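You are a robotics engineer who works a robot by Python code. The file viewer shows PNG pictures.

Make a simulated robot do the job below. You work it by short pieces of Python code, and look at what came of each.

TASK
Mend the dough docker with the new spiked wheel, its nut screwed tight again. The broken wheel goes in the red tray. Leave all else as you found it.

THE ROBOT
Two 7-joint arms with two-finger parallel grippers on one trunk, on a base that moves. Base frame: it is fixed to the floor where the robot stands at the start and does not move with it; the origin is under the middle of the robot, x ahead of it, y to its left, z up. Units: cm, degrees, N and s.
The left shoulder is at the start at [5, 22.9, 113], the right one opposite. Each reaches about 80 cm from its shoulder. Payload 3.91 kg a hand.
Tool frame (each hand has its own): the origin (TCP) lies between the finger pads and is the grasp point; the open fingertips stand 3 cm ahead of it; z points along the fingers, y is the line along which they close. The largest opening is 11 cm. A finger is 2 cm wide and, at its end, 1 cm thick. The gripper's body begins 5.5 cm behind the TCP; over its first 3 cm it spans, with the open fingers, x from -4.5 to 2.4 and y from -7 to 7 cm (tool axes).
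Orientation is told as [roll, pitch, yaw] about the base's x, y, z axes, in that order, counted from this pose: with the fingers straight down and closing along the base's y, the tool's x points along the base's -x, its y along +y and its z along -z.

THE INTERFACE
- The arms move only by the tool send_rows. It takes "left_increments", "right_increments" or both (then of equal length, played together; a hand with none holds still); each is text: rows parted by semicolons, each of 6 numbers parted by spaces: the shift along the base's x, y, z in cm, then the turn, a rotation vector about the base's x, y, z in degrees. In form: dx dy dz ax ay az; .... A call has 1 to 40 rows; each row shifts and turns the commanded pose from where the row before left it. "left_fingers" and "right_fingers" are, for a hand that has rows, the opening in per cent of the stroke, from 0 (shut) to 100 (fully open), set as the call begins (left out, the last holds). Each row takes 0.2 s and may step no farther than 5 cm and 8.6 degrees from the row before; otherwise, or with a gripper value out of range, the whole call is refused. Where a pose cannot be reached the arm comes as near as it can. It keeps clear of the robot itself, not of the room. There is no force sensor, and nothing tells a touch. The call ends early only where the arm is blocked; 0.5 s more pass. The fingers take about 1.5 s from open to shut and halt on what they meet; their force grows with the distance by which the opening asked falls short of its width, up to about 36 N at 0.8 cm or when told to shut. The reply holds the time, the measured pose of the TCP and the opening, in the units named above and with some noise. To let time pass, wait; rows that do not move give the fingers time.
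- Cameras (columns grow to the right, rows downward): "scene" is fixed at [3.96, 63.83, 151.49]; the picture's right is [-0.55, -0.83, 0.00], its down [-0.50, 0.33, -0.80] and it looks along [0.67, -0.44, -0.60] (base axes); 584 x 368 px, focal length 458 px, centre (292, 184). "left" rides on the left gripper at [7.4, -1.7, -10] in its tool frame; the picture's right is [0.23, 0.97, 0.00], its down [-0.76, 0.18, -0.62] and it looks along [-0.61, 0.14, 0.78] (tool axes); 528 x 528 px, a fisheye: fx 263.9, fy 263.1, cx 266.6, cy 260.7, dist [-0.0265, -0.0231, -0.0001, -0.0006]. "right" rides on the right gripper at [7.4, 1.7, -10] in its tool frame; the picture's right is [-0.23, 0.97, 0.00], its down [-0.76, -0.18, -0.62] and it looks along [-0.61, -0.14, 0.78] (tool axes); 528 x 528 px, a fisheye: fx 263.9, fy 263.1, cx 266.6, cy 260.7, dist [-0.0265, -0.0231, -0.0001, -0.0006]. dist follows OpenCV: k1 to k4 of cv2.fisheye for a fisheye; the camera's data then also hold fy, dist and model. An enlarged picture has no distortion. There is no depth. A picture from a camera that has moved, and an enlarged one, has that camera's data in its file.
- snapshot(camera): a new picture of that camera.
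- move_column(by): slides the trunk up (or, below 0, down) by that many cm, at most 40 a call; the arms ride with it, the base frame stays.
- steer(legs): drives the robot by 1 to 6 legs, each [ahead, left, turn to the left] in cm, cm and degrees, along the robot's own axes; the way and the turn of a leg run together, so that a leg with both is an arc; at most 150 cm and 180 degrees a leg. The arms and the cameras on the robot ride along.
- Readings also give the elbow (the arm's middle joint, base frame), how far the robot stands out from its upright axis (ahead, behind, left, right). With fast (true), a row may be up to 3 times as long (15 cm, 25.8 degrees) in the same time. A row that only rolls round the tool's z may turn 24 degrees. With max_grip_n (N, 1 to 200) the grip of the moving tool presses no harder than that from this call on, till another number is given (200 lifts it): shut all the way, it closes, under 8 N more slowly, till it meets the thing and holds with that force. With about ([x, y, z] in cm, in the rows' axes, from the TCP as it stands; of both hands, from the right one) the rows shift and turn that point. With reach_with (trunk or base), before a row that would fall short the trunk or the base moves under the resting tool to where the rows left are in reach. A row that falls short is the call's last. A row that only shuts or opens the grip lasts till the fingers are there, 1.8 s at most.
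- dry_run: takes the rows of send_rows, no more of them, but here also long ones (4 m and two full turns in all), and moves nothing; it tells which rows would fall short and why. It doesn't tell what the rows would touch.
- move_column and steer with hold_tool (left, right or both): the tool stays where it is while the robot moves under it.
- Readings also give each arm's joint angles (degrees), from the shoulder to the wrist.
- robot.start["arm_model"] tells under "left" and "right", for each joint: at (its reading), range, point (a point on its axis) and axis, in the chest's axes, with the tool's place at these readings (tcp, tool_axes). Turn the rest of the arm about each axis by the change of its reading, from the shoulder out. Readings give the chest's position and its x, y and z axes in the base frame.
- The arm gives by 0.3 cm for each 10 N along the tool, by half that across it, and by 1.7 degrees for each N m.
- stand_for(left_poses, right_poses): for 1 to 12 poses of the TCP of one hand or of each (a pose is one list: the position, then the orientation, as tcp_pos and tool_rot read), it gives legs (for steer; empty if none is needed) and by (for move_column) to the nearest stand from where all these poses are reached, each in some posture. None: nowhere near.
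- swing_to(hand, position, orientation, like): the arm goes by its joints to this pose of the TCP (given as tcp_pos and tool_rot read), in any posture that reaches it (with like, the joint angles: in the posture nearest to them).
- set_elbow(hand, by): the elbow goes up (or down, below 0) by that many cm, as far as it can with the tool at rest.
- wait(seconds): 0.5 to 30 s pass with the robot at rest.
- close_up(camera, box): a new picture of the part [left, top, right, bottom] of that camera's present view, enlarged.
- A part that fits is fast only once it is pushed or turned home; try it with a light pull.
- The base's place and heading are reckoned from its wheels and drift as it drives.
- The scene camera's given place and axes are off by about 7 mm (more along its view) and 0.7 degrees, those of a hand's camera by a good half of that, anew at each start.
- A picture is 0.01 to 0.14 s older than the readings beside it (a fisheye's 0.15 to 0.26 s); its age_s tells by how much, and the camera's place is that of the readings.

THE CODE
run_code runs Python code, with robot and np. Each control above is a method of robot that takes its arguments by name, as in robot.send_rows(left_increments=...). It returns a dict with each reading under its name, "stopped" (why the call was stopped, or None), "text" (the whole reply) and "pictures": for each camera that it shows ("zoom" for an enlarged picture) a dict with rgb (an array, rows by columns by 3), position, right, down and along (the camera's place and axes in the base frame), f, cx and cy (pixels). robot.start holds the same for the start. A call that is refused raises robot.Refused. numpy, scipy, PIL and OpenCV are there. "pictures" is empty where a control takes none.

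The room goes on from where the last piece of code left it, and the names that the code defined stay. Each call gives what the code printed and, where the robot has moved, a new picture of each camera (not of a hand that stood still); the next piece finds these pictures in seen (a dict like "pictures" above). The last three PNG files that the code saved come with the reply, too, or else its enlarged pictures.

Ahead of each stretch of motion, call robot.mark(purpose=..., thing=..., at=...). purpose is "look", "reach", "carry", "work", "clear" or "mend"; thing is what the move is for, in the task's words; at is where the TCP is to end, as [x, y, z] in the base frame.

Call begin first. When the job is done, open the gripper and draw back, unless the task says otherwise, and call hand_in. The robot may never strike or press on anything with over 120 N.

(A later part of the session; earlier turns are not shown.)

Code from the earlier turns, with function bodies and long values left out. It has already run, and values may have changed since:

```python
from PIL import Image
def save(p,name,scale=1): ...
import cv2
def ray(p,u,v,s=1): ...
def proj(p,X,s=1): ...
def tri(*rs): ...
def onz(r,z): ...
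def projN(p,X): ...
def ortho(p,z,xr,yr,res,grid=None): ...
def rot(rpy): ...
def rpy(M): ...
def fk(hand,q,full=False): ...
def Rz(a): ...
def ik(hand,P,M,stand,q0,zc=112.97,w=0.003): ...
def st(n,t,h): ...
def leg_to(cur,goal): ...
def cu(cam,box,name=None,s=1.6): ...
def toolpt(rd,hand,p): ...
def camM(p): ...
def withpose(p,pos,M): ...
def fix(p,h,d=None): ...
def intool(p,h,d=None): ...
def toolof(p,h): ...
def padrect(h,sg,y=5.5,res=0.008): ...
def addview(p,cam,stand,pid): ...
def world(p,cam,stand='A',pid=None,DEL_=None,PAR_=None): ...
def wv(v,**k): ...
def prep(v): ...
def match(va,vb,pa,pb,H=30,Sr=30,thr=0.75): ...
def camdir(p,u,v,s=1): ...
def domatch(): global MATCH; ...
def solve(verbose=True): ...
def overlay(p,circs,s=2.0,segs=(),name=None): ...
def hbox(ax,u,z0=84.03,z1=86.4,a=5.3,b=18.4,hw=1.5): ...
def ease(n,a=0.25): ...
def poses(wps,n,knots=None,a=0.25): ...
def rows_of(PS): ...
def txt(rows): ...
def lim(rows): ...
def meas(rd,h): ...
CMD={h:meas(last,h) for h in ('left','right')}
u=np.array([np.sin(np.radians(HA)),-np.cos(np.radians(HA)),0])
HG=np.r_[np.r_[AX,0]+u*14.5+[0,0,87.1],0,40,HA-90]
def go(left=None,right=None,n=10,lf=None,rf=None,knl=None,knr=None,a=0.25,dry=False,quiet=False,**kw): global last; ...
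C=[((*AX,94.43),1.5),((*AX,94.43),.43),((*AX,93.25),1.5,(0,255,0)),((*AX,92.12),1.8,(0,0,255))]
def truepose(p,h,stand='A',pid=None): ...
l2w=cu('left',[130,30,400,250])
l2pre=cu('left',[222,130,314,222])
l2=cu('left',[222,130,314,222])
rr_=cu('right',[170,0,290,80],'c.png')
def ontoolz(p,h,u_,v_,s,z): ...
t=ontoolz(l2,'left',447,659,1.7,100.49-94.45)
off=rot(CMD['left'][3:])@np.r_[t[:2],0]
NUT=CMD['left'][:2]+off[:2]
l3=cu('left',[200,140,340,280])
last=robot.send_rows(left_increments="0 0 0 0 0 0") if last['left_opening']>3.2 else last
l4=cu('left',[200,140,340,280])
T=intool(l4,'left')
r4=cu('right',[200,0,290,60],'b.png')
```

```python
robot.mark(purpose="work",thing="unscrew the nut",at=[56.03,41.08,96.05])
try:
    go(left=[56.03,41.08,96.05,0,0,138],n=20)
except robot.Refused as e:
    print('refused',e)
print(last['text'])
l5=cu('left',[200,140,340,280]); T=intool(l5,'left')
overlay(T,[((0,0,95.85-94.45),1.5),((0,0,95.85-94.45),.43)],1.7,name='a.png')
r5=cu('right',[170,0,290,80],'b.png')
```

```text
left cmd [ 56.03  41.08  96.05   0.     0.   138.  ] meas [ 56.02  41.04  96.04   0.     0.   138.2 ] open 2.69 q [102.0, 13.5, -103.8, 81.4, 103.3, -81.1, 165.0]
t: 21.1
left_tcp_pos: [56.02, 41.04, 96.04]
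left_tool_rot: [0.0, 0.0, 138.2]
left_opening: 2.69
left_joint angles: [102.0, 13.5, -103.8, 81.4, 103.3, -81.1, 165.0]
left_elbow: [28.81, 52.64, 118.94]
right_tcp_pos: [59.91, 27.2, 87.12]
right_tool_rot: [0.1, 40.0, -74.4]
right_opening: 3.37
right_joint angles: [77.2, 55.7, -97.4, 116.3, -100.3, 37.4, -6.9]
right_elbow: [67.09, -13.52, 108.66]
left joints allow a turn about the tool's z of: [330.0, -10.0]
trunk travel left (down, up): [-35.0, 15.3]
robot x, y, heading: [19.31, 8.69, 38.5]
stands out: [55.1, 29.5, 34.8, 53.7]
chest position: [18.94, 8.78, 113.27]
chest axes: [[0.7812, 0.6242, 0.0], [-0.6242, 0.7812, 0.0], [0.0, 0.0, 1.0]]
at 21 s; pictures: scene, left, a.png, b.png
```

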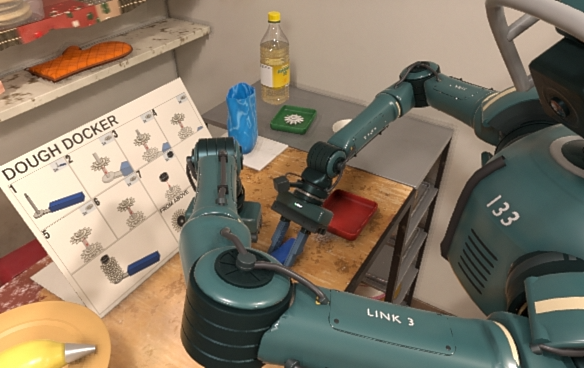

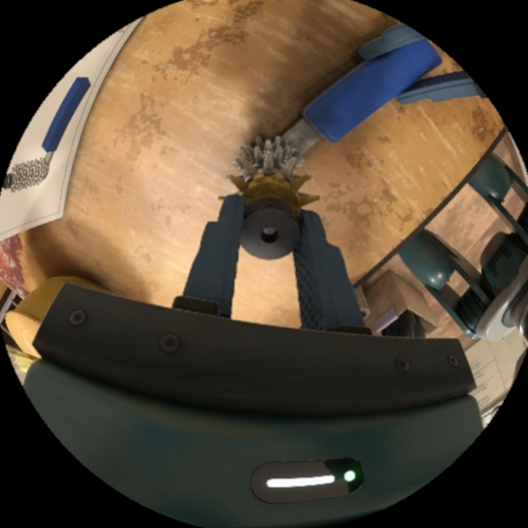

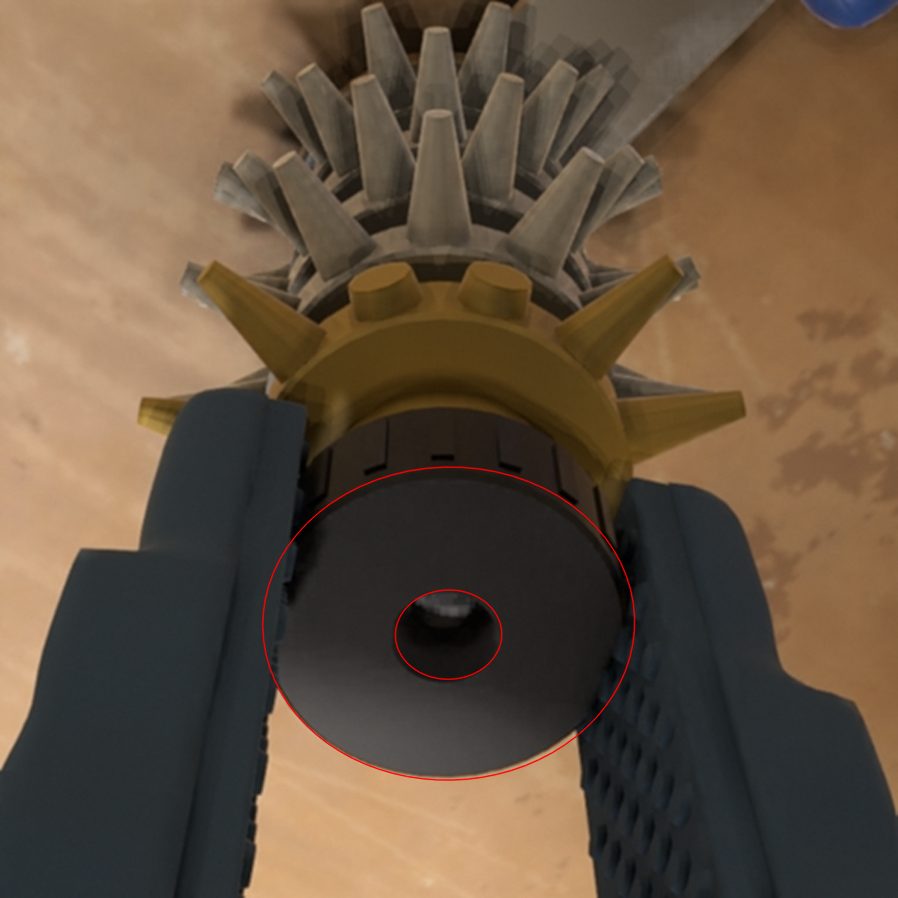

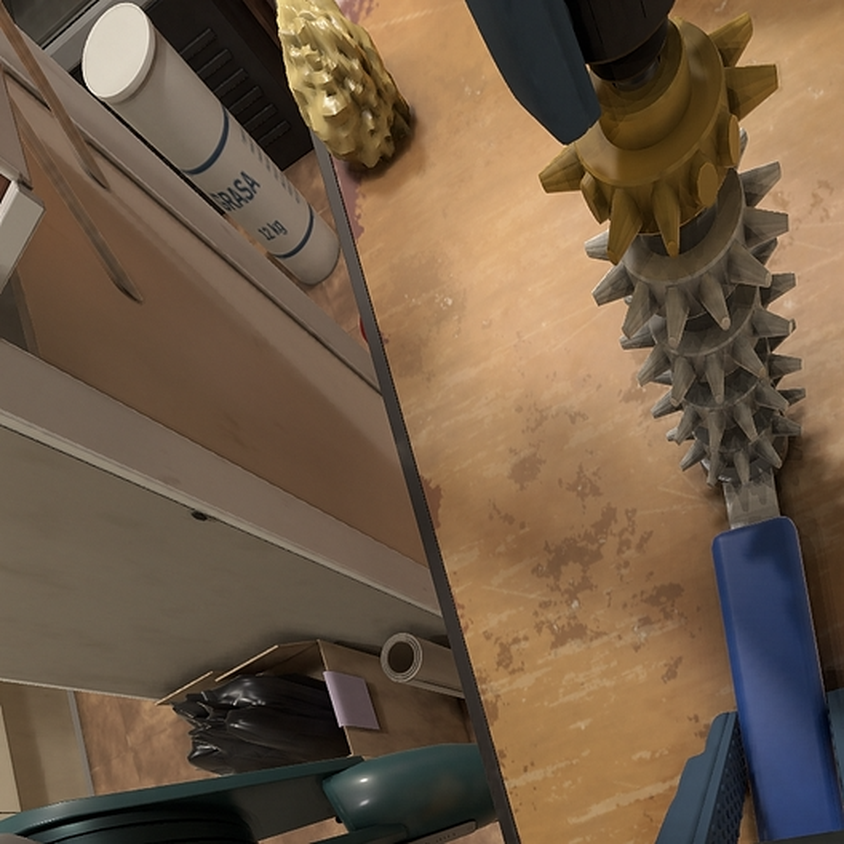

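```python
def crop(p,box,s):
    x0,y0,x1,y1=box; im=np.ascontiguousarray(p['rgb'][y0:y1,x0:x1]).astype(np.float32)
    im=(255*(im/255)**0.6).astype(np.uint8)
    return cv2.resize(im,None,fx=s,fy=s,interpolation=cv2.INTER_CUBIC)
Image.fromarray(np.hstack([crop(p,(320,0,500,130),4) for p in (rr_,r5)])).save('a.png')
Image.fromarray(np.hstack([crop(p,(215,325,315,415),7) for p in (l4,l5)])).save('b.png')
W=world(r5,'right')
for z in (92.6,92.8,93.0,93.25,93.5):
    for r_ in (0.5,0.75,1.1,1.5):
        P=np.r_[56.02,41.03,z]+u*r_; print(z,r_,((proj(W,P)-[320,0])+.5)*4,end=' | ')
    print()
```

```text
92.6 0.5 [295.328 198.056] | 92.6 0.75 [299.854 226.2  ] | 92.6 1.1 [306.209 265.718] | 92.6 1.5 [313.499 311.052] | 
92.8 0.5 [280.895 149.543] | 92.8 0.75 [285.526 178.393] | 92.8 1.1 [292.029 218.905] | 92.8 1.5 [299.49  265.384] | 
93.0 0.5 [265.655  98.315] | 93.0 0.75 [270.395 127.906] | 93.0 1.1 [277.053 169.463] | 93.0 1.5 [284.692 217.145] | 
93.25 0.5 [245.36  30.1 ] | 93.25 0.75 [250.246  60.673] | 93.25 1.1 [257.107 103.614] | 93.25 1.5 [264.982 152.891] | 
93.5 0.5 [223.539 -43.248] | 93.5 0.75 [228.577 -11.626] | 93.5 1.1 [235.656  32.793] | 93.5 1.5 [243.779  83.774] |
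at 21 s; pictures: a.png, b.png
```

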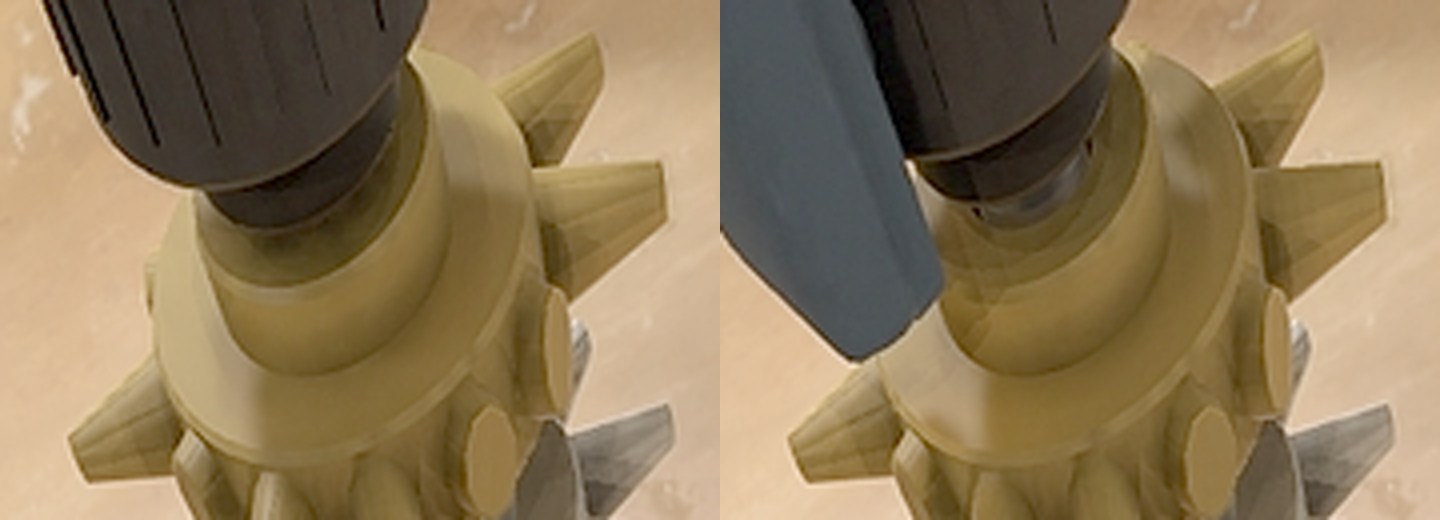

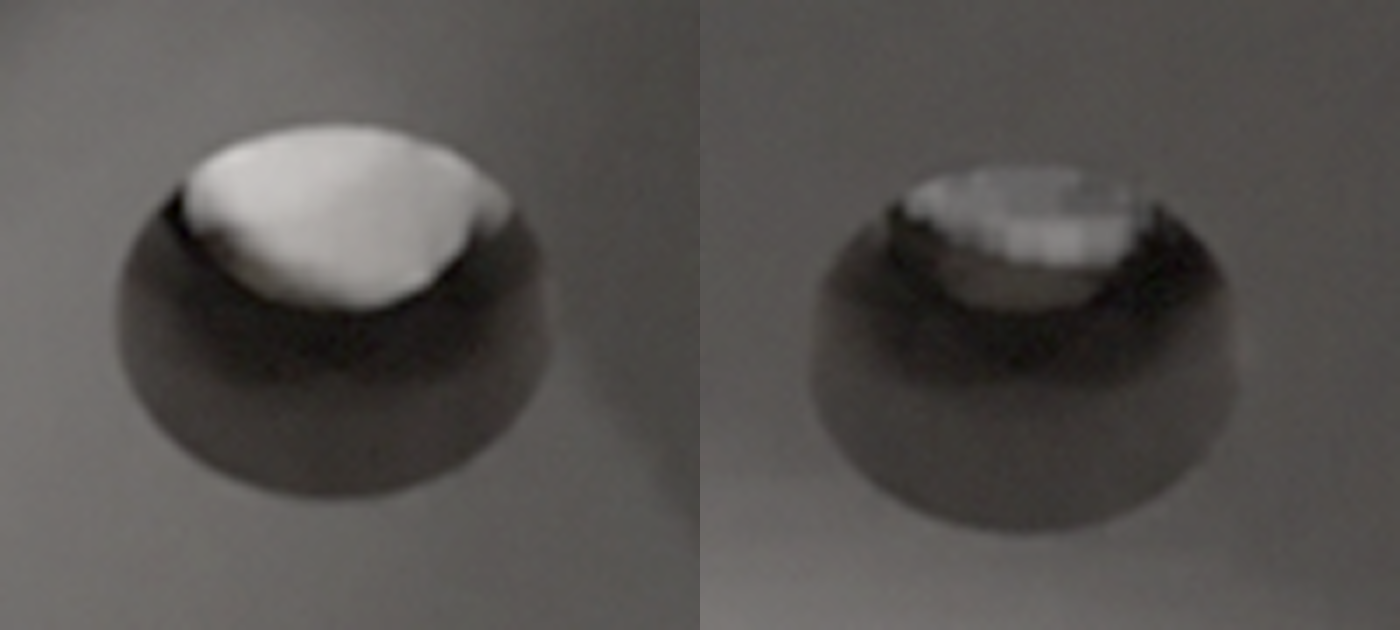

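```python
NX=[56.03,41.08]
def stroke_rows(h,goal,n,pre=1,a=0.2):
    PS=poses([CMD[h],goal],n,None,a); rw=rows_of(PS); CMD[h]=PS[-1]
    return txt(np.vstack([np.zeros((pre,6)),rw])) if pre else txt(rw)
def lstroke(z,yaw,fingers,n=19,pre=1,**kw):
    global last
    old=CMD['left'].copy()
    try: last=robot.send_rows(left_increments=stroke_rows('left',[*NX,z,0,0,yaw],n,pre),left_fingers=fingers,**kw)
    except robot.Refused: CMD['left']=old; raise
    print('t',last['t'],'stopped',last['stopped'],meas(last,'left'),last['left_opening'],'q7',last['left_joint angles'][6],'R',meas(last,'right'))
RS=[rr_,r5];LS=[l4,l5]
def shots():
    RS.append(cu('right',[170,0,290,80]));LS.append(cu('left',[200,140,340,280]))
    Image.fromarray(np.hstack([crop(p,(320,0,500,130),4) for p in RS[-2:]])).save('a.png')
    Image.fromarray(np.hstack([crop(p,(150,200,380,470),3) for p in LS[-2:]])).save('b.png')
robot.mark(purpose="work",thing="unscrew the nut",at=[*NX,96.25])
lstroke(95.97,-196,36)
lstroke(96.25,138,0)
shots()
```

```text
t 25.8 stopped None [ 56.04  40.98  95.84   0.1    0.2  164.1 ] 3.99 q7 -167.8 R [ 59.92  27.19  87.12   0.1   40.   -74.4 ]
t 30.4 stopped None [ 56.12  41.05  95.98   0.    -0.1  138.2 ] 2.85 q7 165.1 R [ 59.91  27.17  87.14   0.    40.4  -74.3 ]
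at 30 s; pictures: scene, a.png, b.png
```

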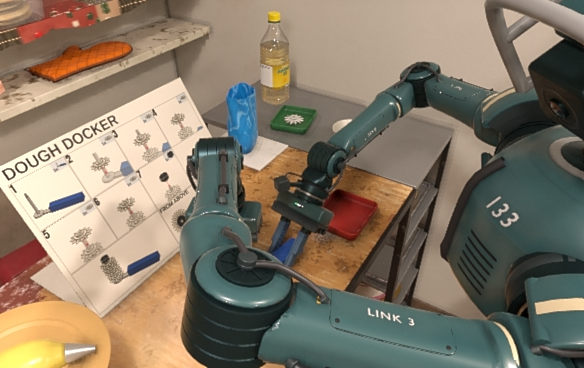

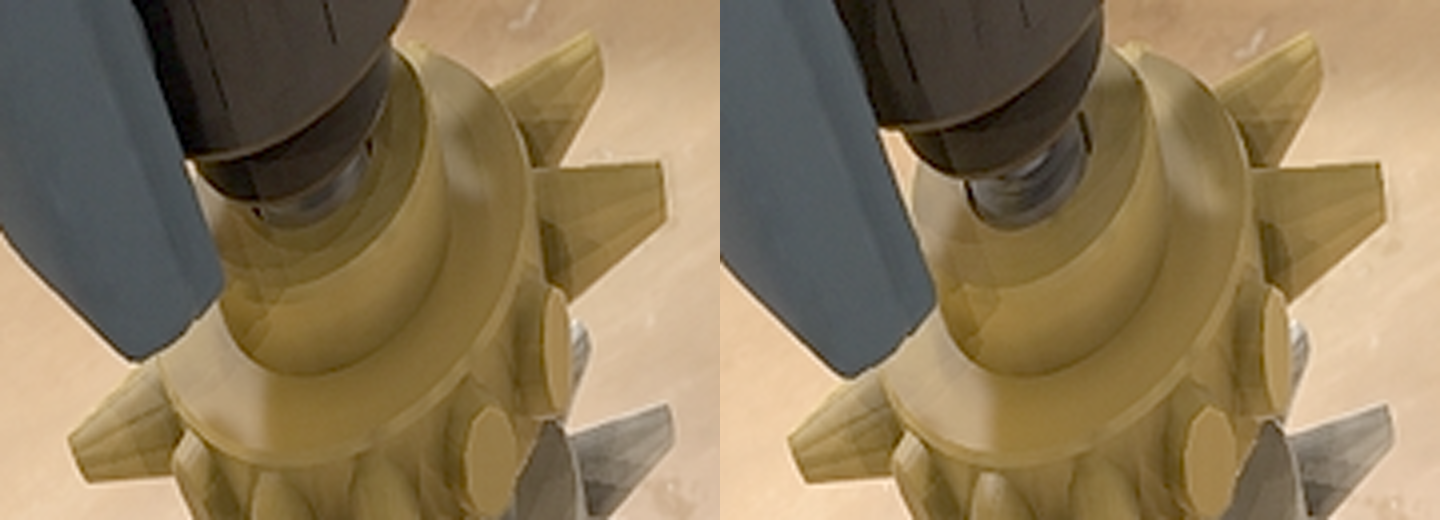

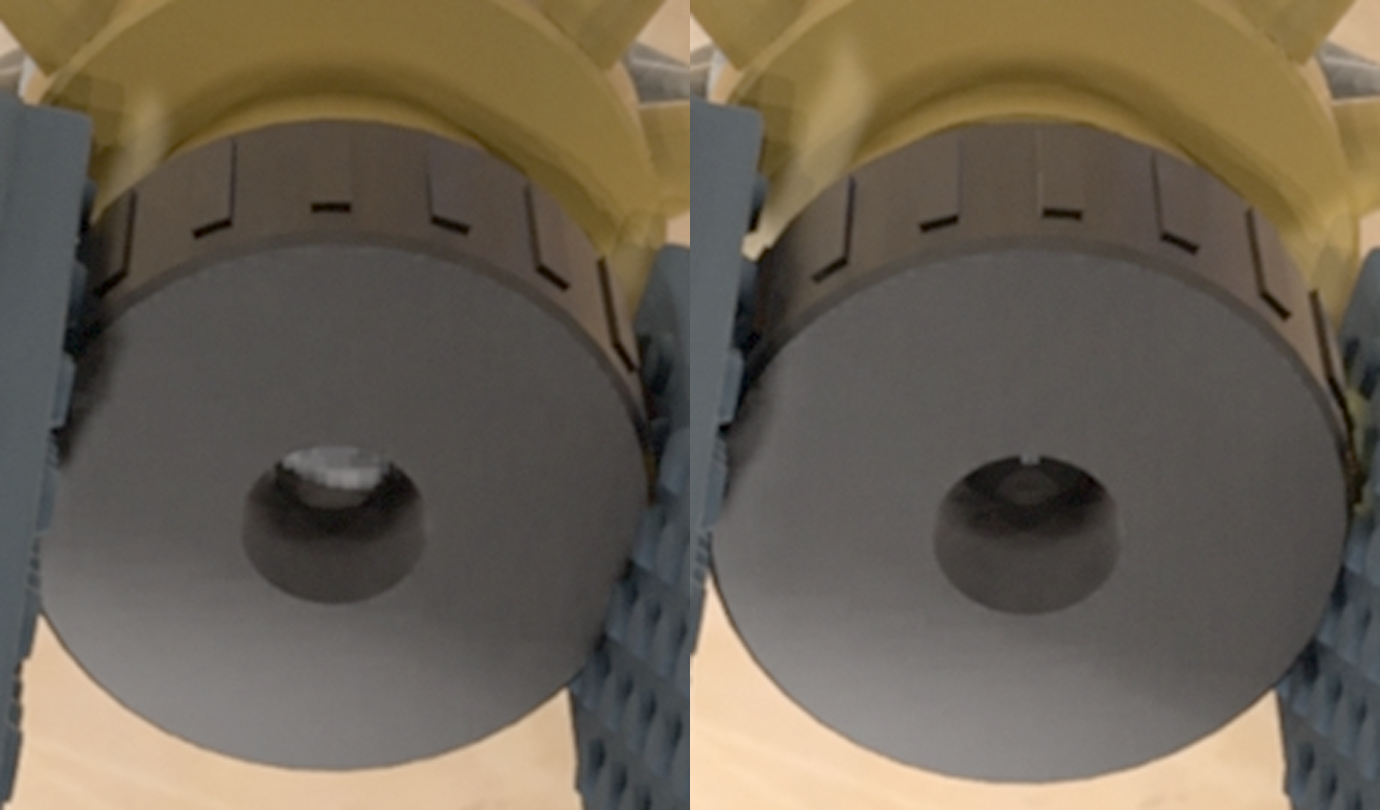

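```python
robot.mark(purpose="work",thing="unscrew the nut",at=[*NX,96.45])
lstroke(96.17,-196,36)
lstroke(96.45,138,0)
shots()
Image.fromarray(np.hstack([p['rgb'] for p in (RS[0],RS[-2],RS[-1])]).astype(np.uint8)).save('c.png')
```

```text
t 35.0 stopped None [ 56.09  41.08  95.98  -0.1    0.2  163.9 ] 3.97 q7 -167.9 R [ 59.91  27.18  87.12   0.1   40.   -74.5 ]
t 39.6 stopped None [ 56.08  41.03  96.18  -0.1   -0.1  137.9 ] 2.71 q7 164.9 R [ 59.92  27.17  87.14   0.    40.3  -74.6 ]
at 40 s; pictures: scene, a.png, b.png, c.png
```

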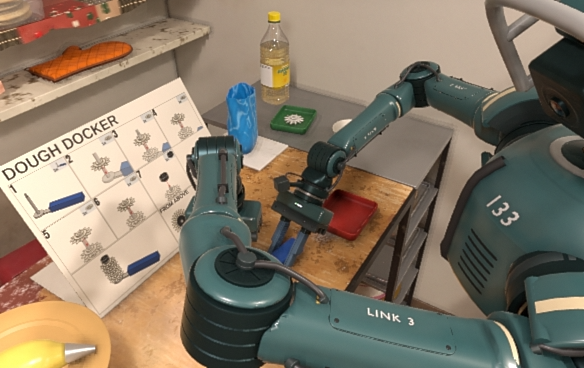

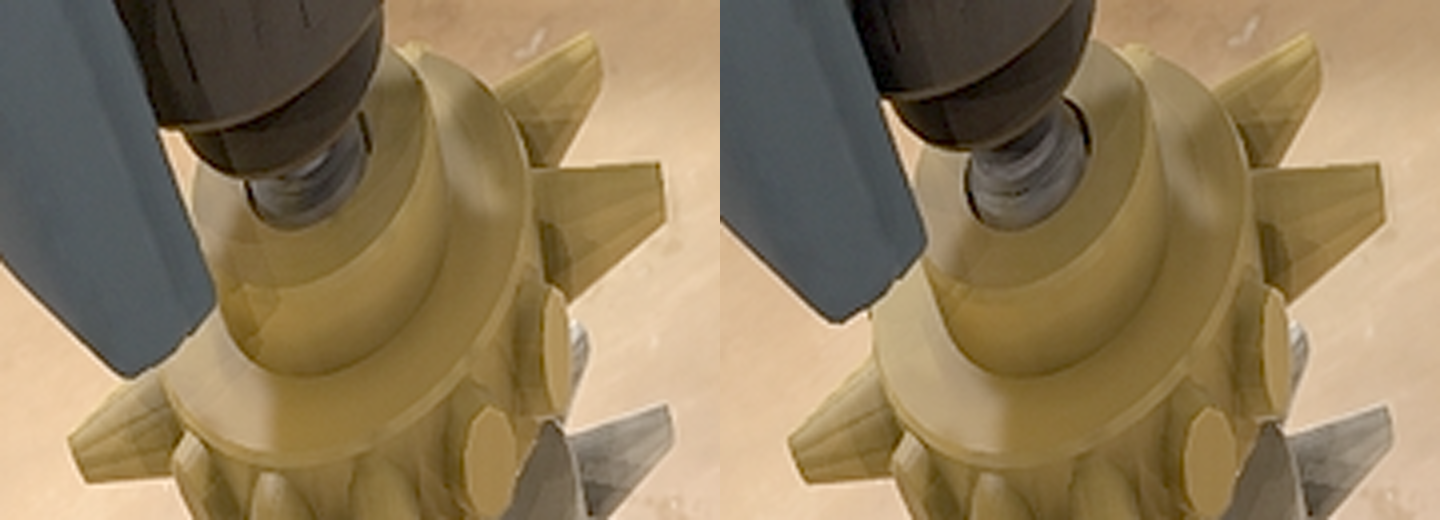

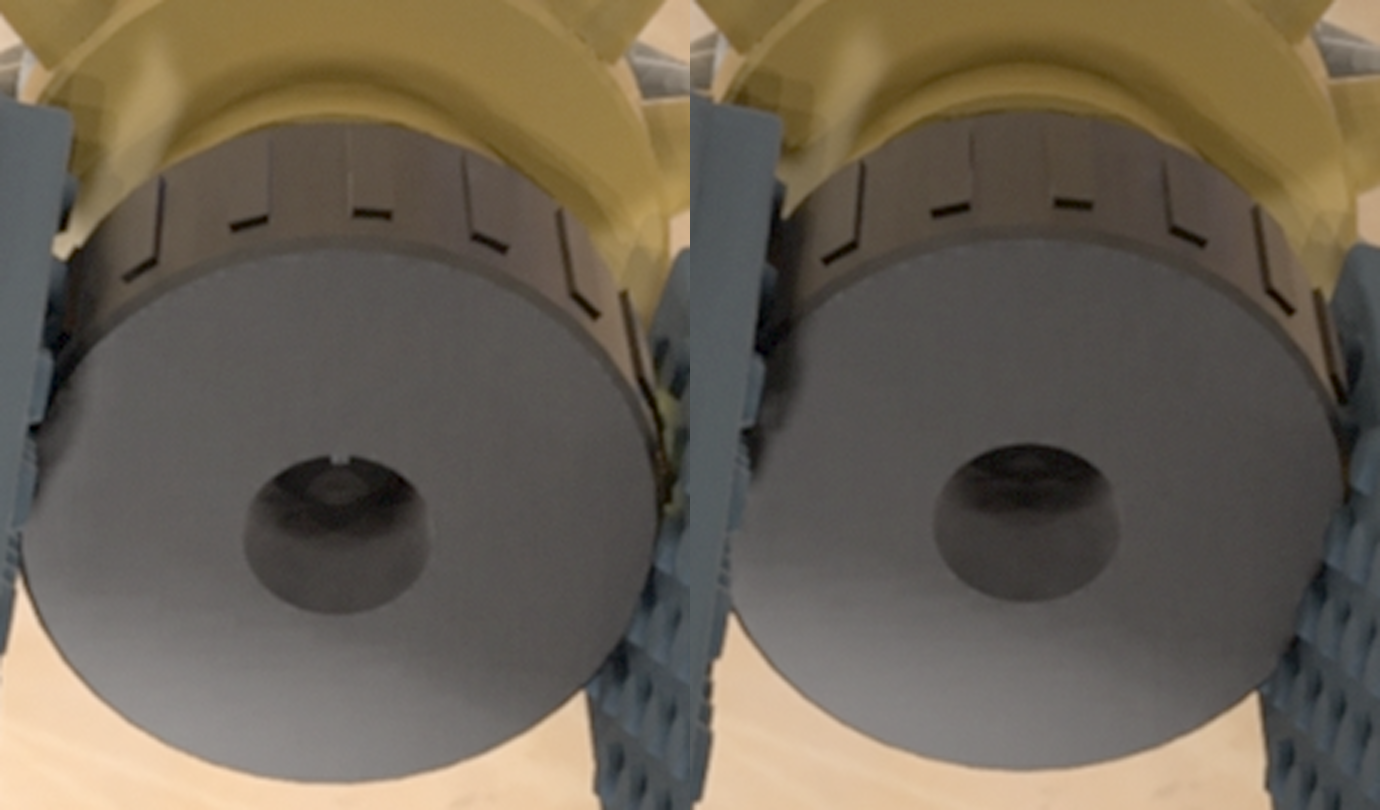

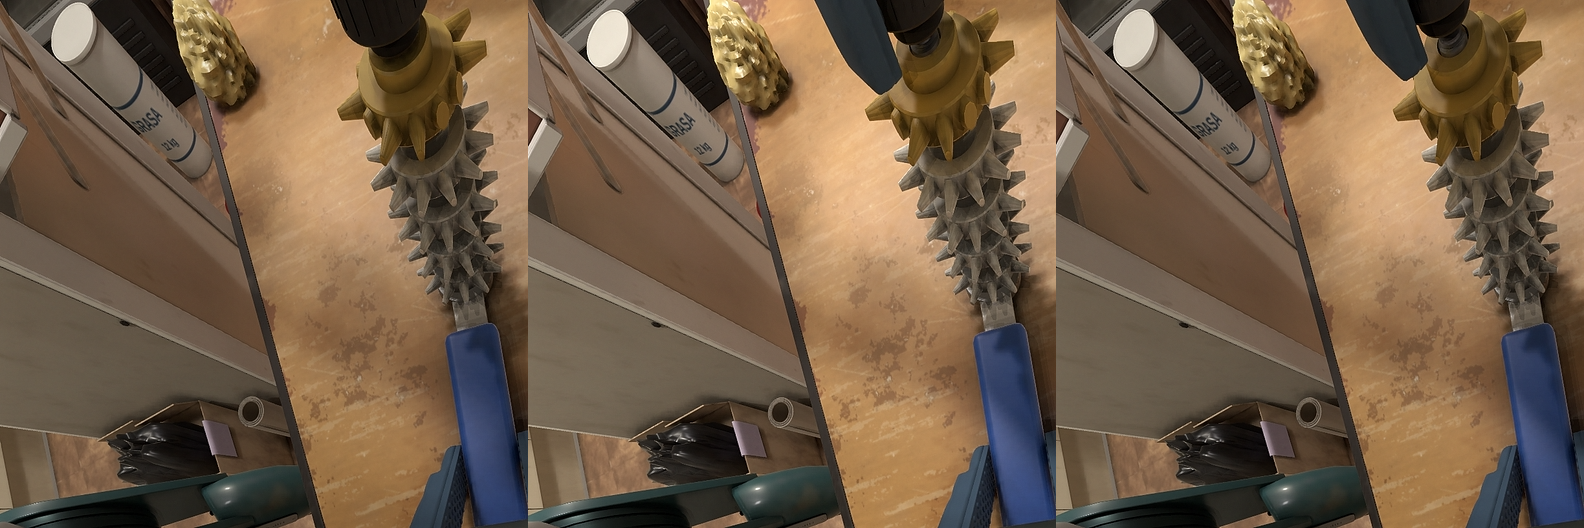

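```python
robot.mark(purpose="work",thing="unscrew the nut",at=[*NX,96.57])
lstroke(96.27,-196,36)
lstroke(96.57,138,0)
shots()
```

```text
t 44.2 stopped None [ 56.16  41.02  96.06   0.    -0.1  164.  ] 4.01 q7 -168.0 R [ 59.91  27.18  87.12   0.1   40.   -74.4 ]
t 48.8 stopped None [ 56.01  41.02  96.42  -0.1    0.   138.1 ] 2.86 q7 165.1 R [ 59.91  27.2   87.16   0.1   40.4  -74.4 ]
at 49 s; pictures: scene, a.png, b.png
```

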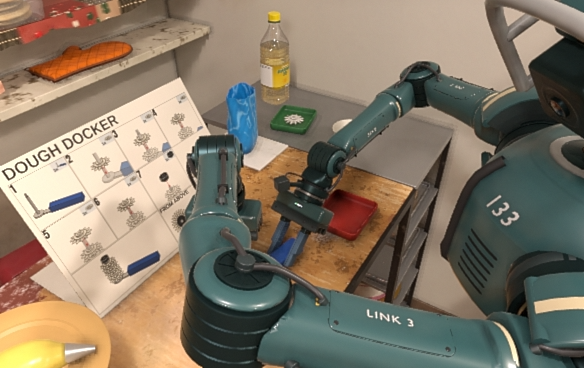

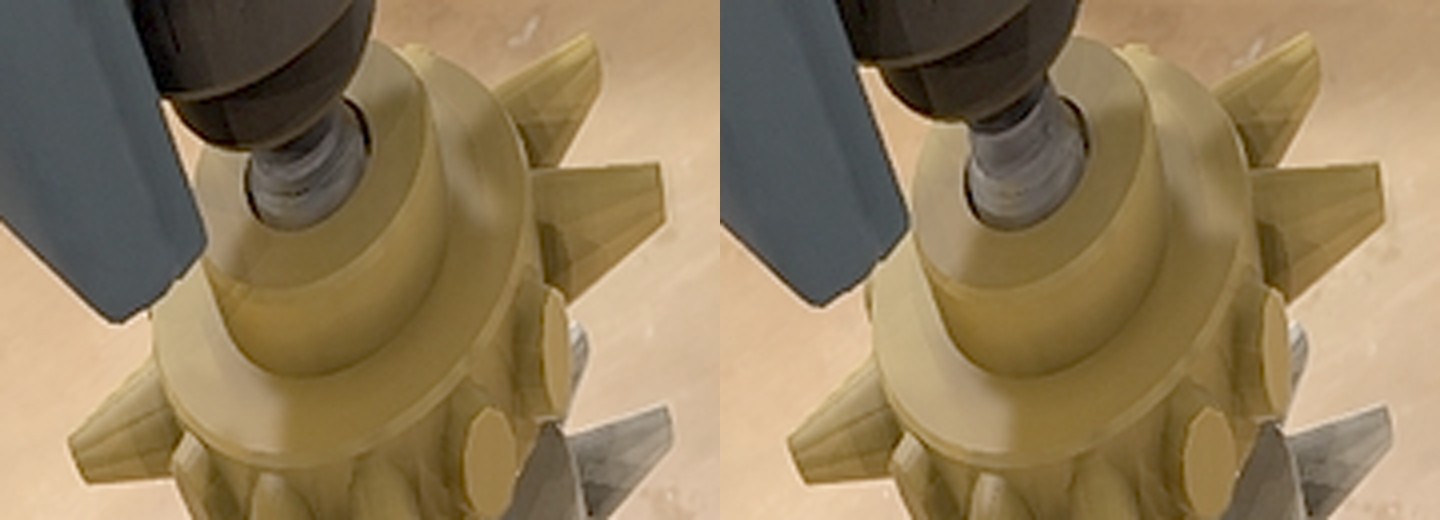

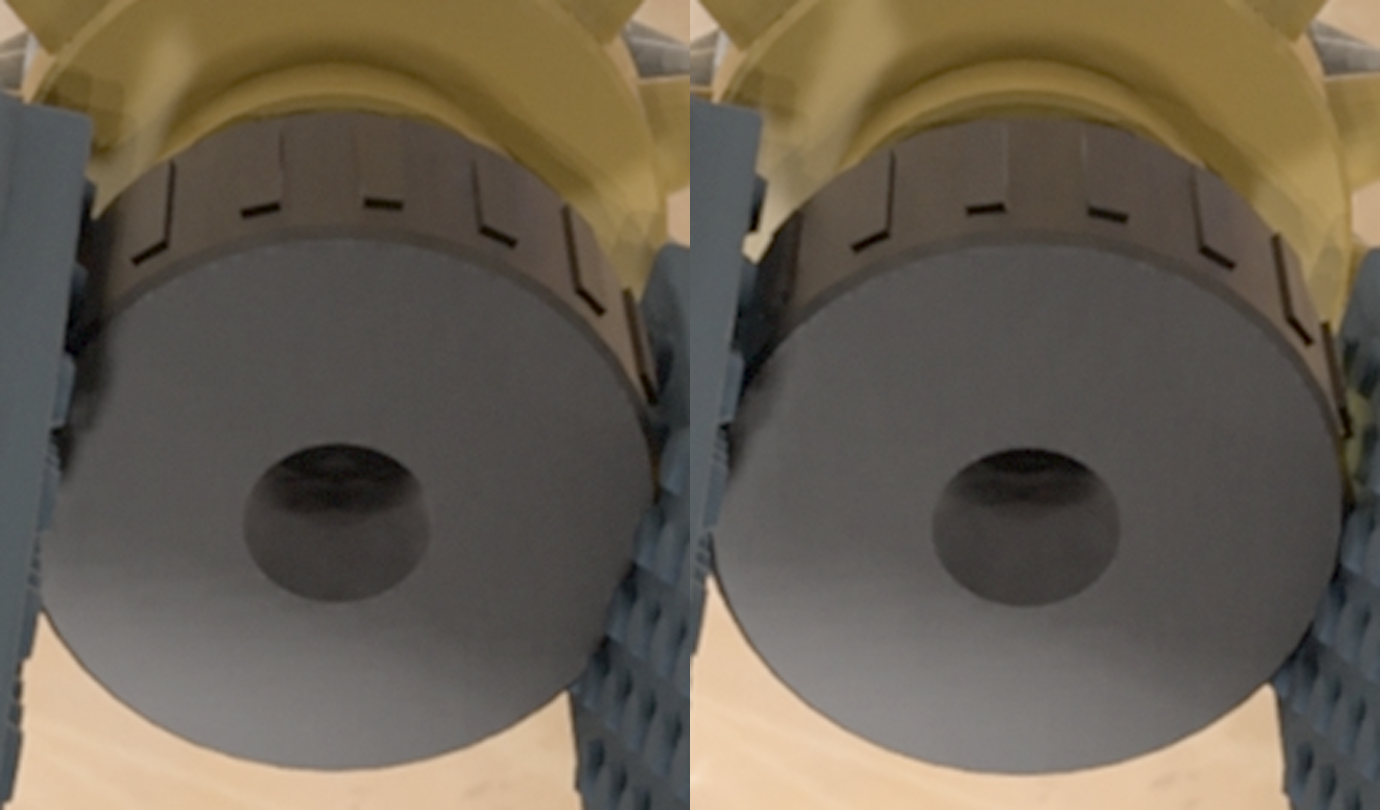

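```python
robot.mark(purpose="work",thing="unscrew the nut",at=[*NX,96.69])
lstroke(96.39,-196,36)
lstroke(96.69,138,0)
shots()
```

```text
t 53.4 stopped None [ 56.14  41.13  96.24  -0.1    0.   164.  ] 3.97 q7 -167.9 R [ 59.91  27.17  87.13   0.1   40.1  -74.3 ]
t 58.2 stopped None [ 56.11  40.96  96.66   0.1    0.2  138.4 ] 2.78 q7 164.9 R [ 59.92  27.18  87.12   0.1   40.1  -74.3 ]
at 58 s; pictures: scene, a.png, b.png
```

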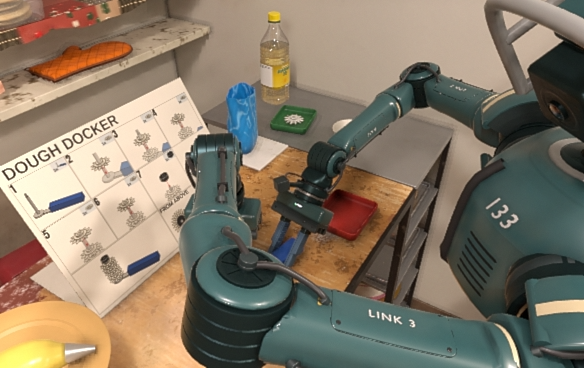

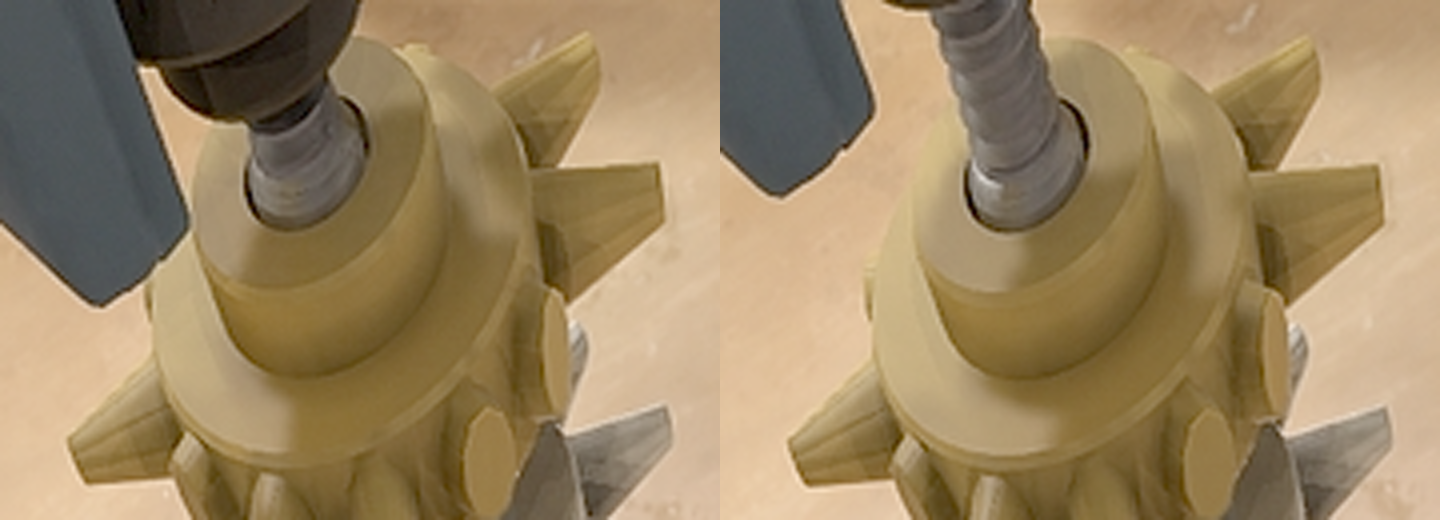

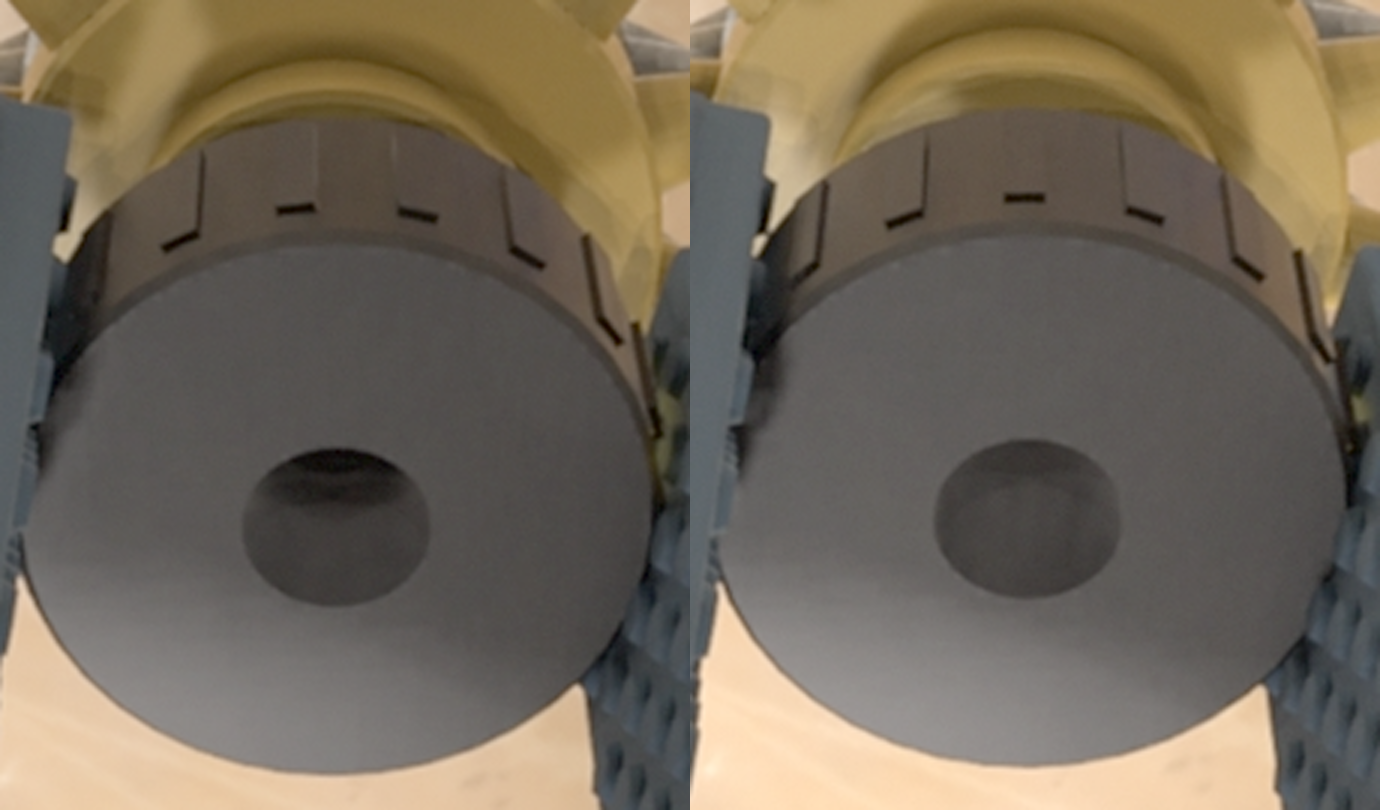

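```python
robot.mark(purpose="carry",thing="nut",at=[*NX,101.8])
go(left=[*NX,101.8,0,0,138],n=8,a=0.45)
l6=cu('left',[222,120,314,212]); l6n=cu('left',[200,140,340,280],'b.png'); r6=cu('right',[170,0,290,80],'c.png')
l6w=cu('left',[130,30,400,250]); addview(l6w,'left','A','l6')
W=world(l6,'left'); overlay(W,[((56.04,41.02,93.9),.4),((56.04,41.02,92.6),1.1),((56.04,41.02,92.12),1.8)],1.7,name='a.png');
print(truepose(l6,'left'))
```

```text
left cmd [ 56.03  41.08 101.8    0.     0.   138.  ] meas [ 56.13  41.06 101.59   0.2    0.2  138.3 ] open 2.78 q [106.9, 13.6, -99.9, 79.5, 107.4, -87.3, 163.7]
[ 56.128  41.115 101.763   0.171   0.171 138.223]
at 60 s; pictures: scene, left, b.png, c.png, a.png
```

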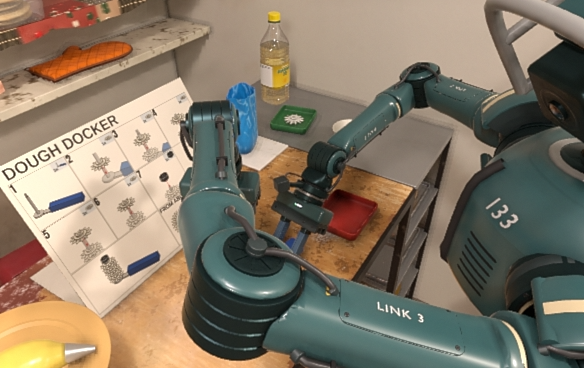

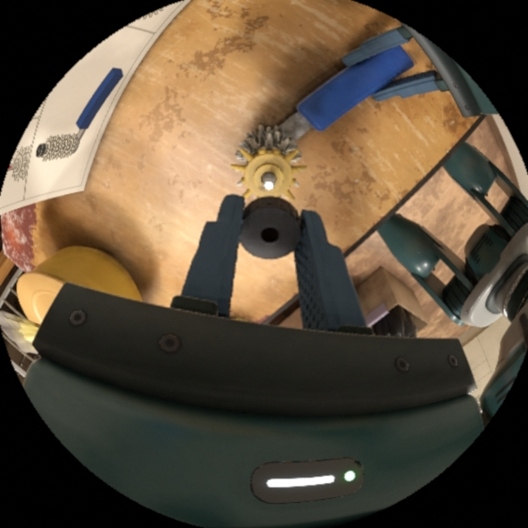

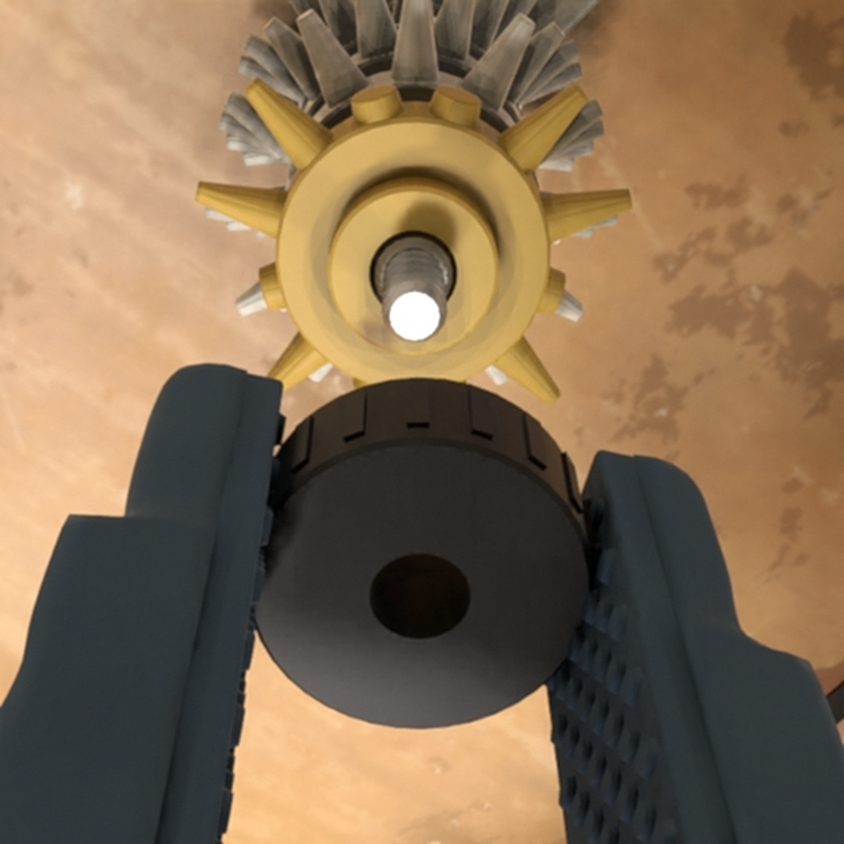

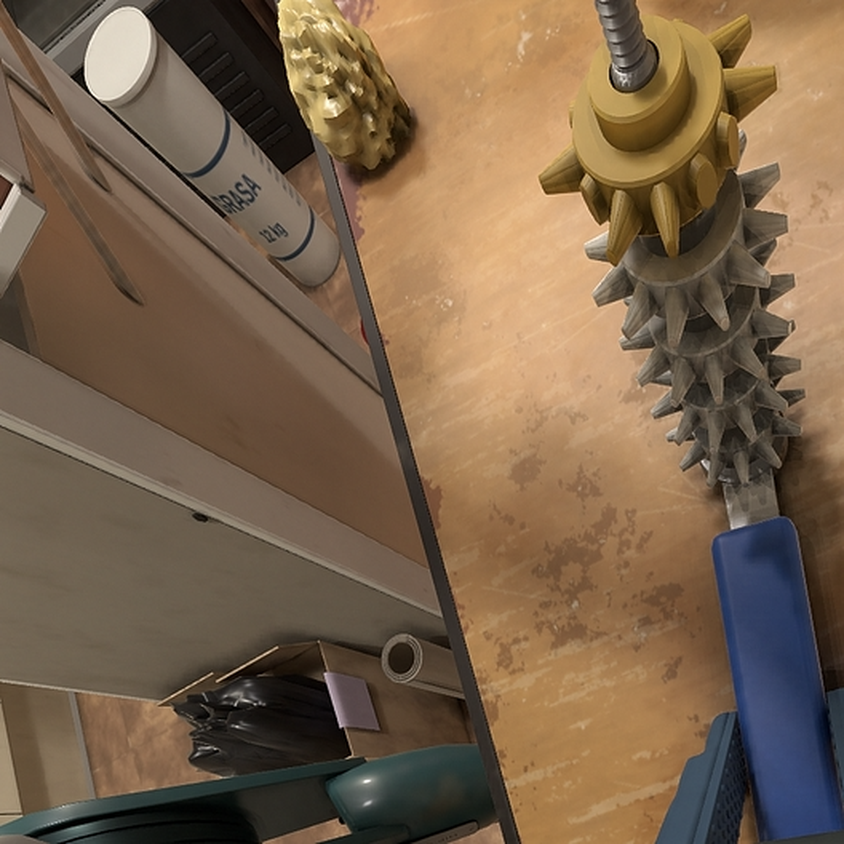

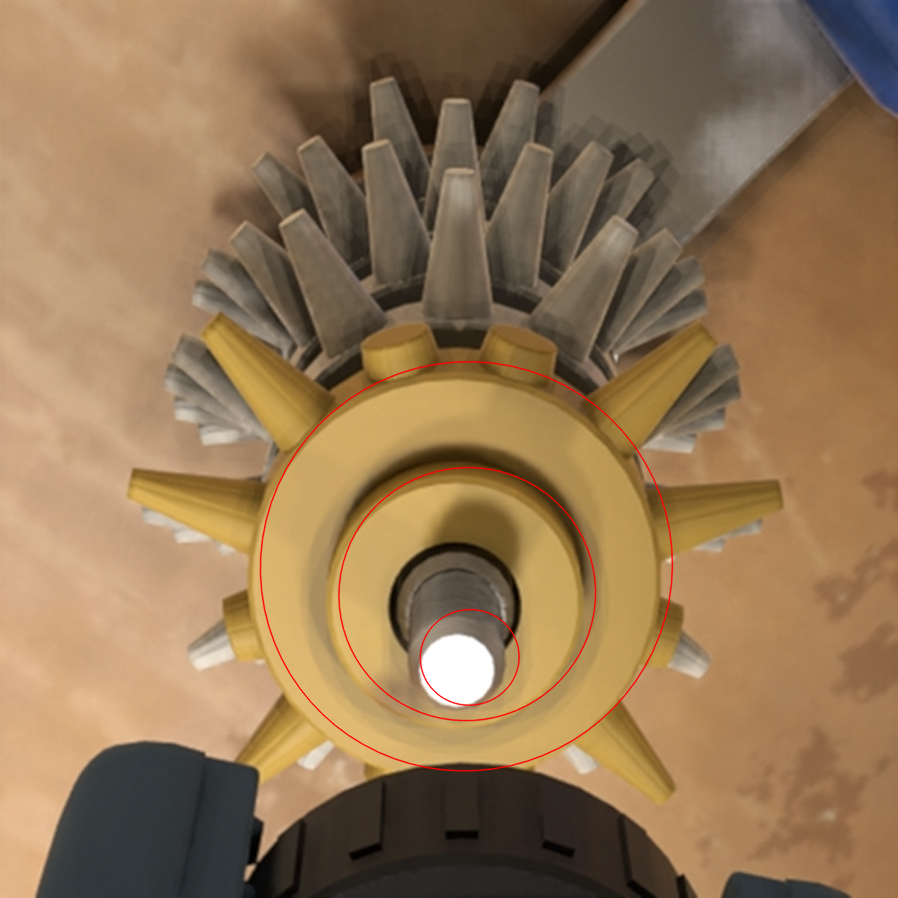

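```python
def go(left=None,right=None,n=10,lf=None,rf=None,knl=None,knr=None,a=0.25,dry=False,quiet=False,pre=0,**kw):
    global last
    args=dict(kw); new={}
    for h,wp,fi,kn in (('left',left,lf,knl),('right',right,rf,knr)):
        if wp is None: continue
        wp=np.atleast_2d(np.array(wp,float)); PS=poses(np.vstack([CMD[h],wp]),n,kn,a); rw=np.vstack([np.zeros((pre,6)),rows_of(PS)])
        args[h+'_increments']=txt(rw); new[h]=PS[-1]
        if fi is not None and not dry: args[h+'_fingers']=fi
        if dry: print(h,lim(rw))
    if dry:
        t=robot.dry_run(**{k:v for k,v in args.items() if k.endswith('increments')})['text']; print(t); return t
    last=robot.send_rows(**args); CMD.update(new)
    if last['stopped']: print('STOPPED',last['stopped'],last['text'])
    if not quiet:
        for h in new: print(h,'cmd',CMD[h],'meas',meas(last,h),'open',last[h+'_opening'],'q',last[h+'_joint angles'])
    return last
AX=np.array([56.07,41.05])
kw=dict(left=[33,60,102.5,0,0,138],right=[[59.8,27.8,93.5,0,28,-74.5],[*AX,99,0,0,-74.5]],knr=[0,0.35,1],n=14,pre=1)
if go(dry=True,**kw)=='every row is in reach':
    robot.mark(purpose="reach",thing="broken wheel",at=[*map(float,AX),99])
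    go(rf=68,**kw)
```

```text
left (np.float64(2.816378159356659), np.float64(0.0))
right (np.float64(2.7849601285336254), np.float64(4.316340904230392))
every row is in reach
left cmd [ 33.   60.  102.5   0.    0.  138. ] meas [ 32.97  59.93 102.62   0.1    0.2  138.2 ] open 2.78 q [114.8, 63.5, -104.9, 106.2, 102.7, -94.1, 141.4]
right cmd [ 56.07  41.05  99.     0.     0.   -74.5 ] meas [ 56.05  41.23  98.89   0.     0.1  -74.6 ] open 7.42 q [100.2, 6.8, -95.5, 74.1, -79.1, 88.5, -0.1]
at 64 s; pictures: scene, right, left
```

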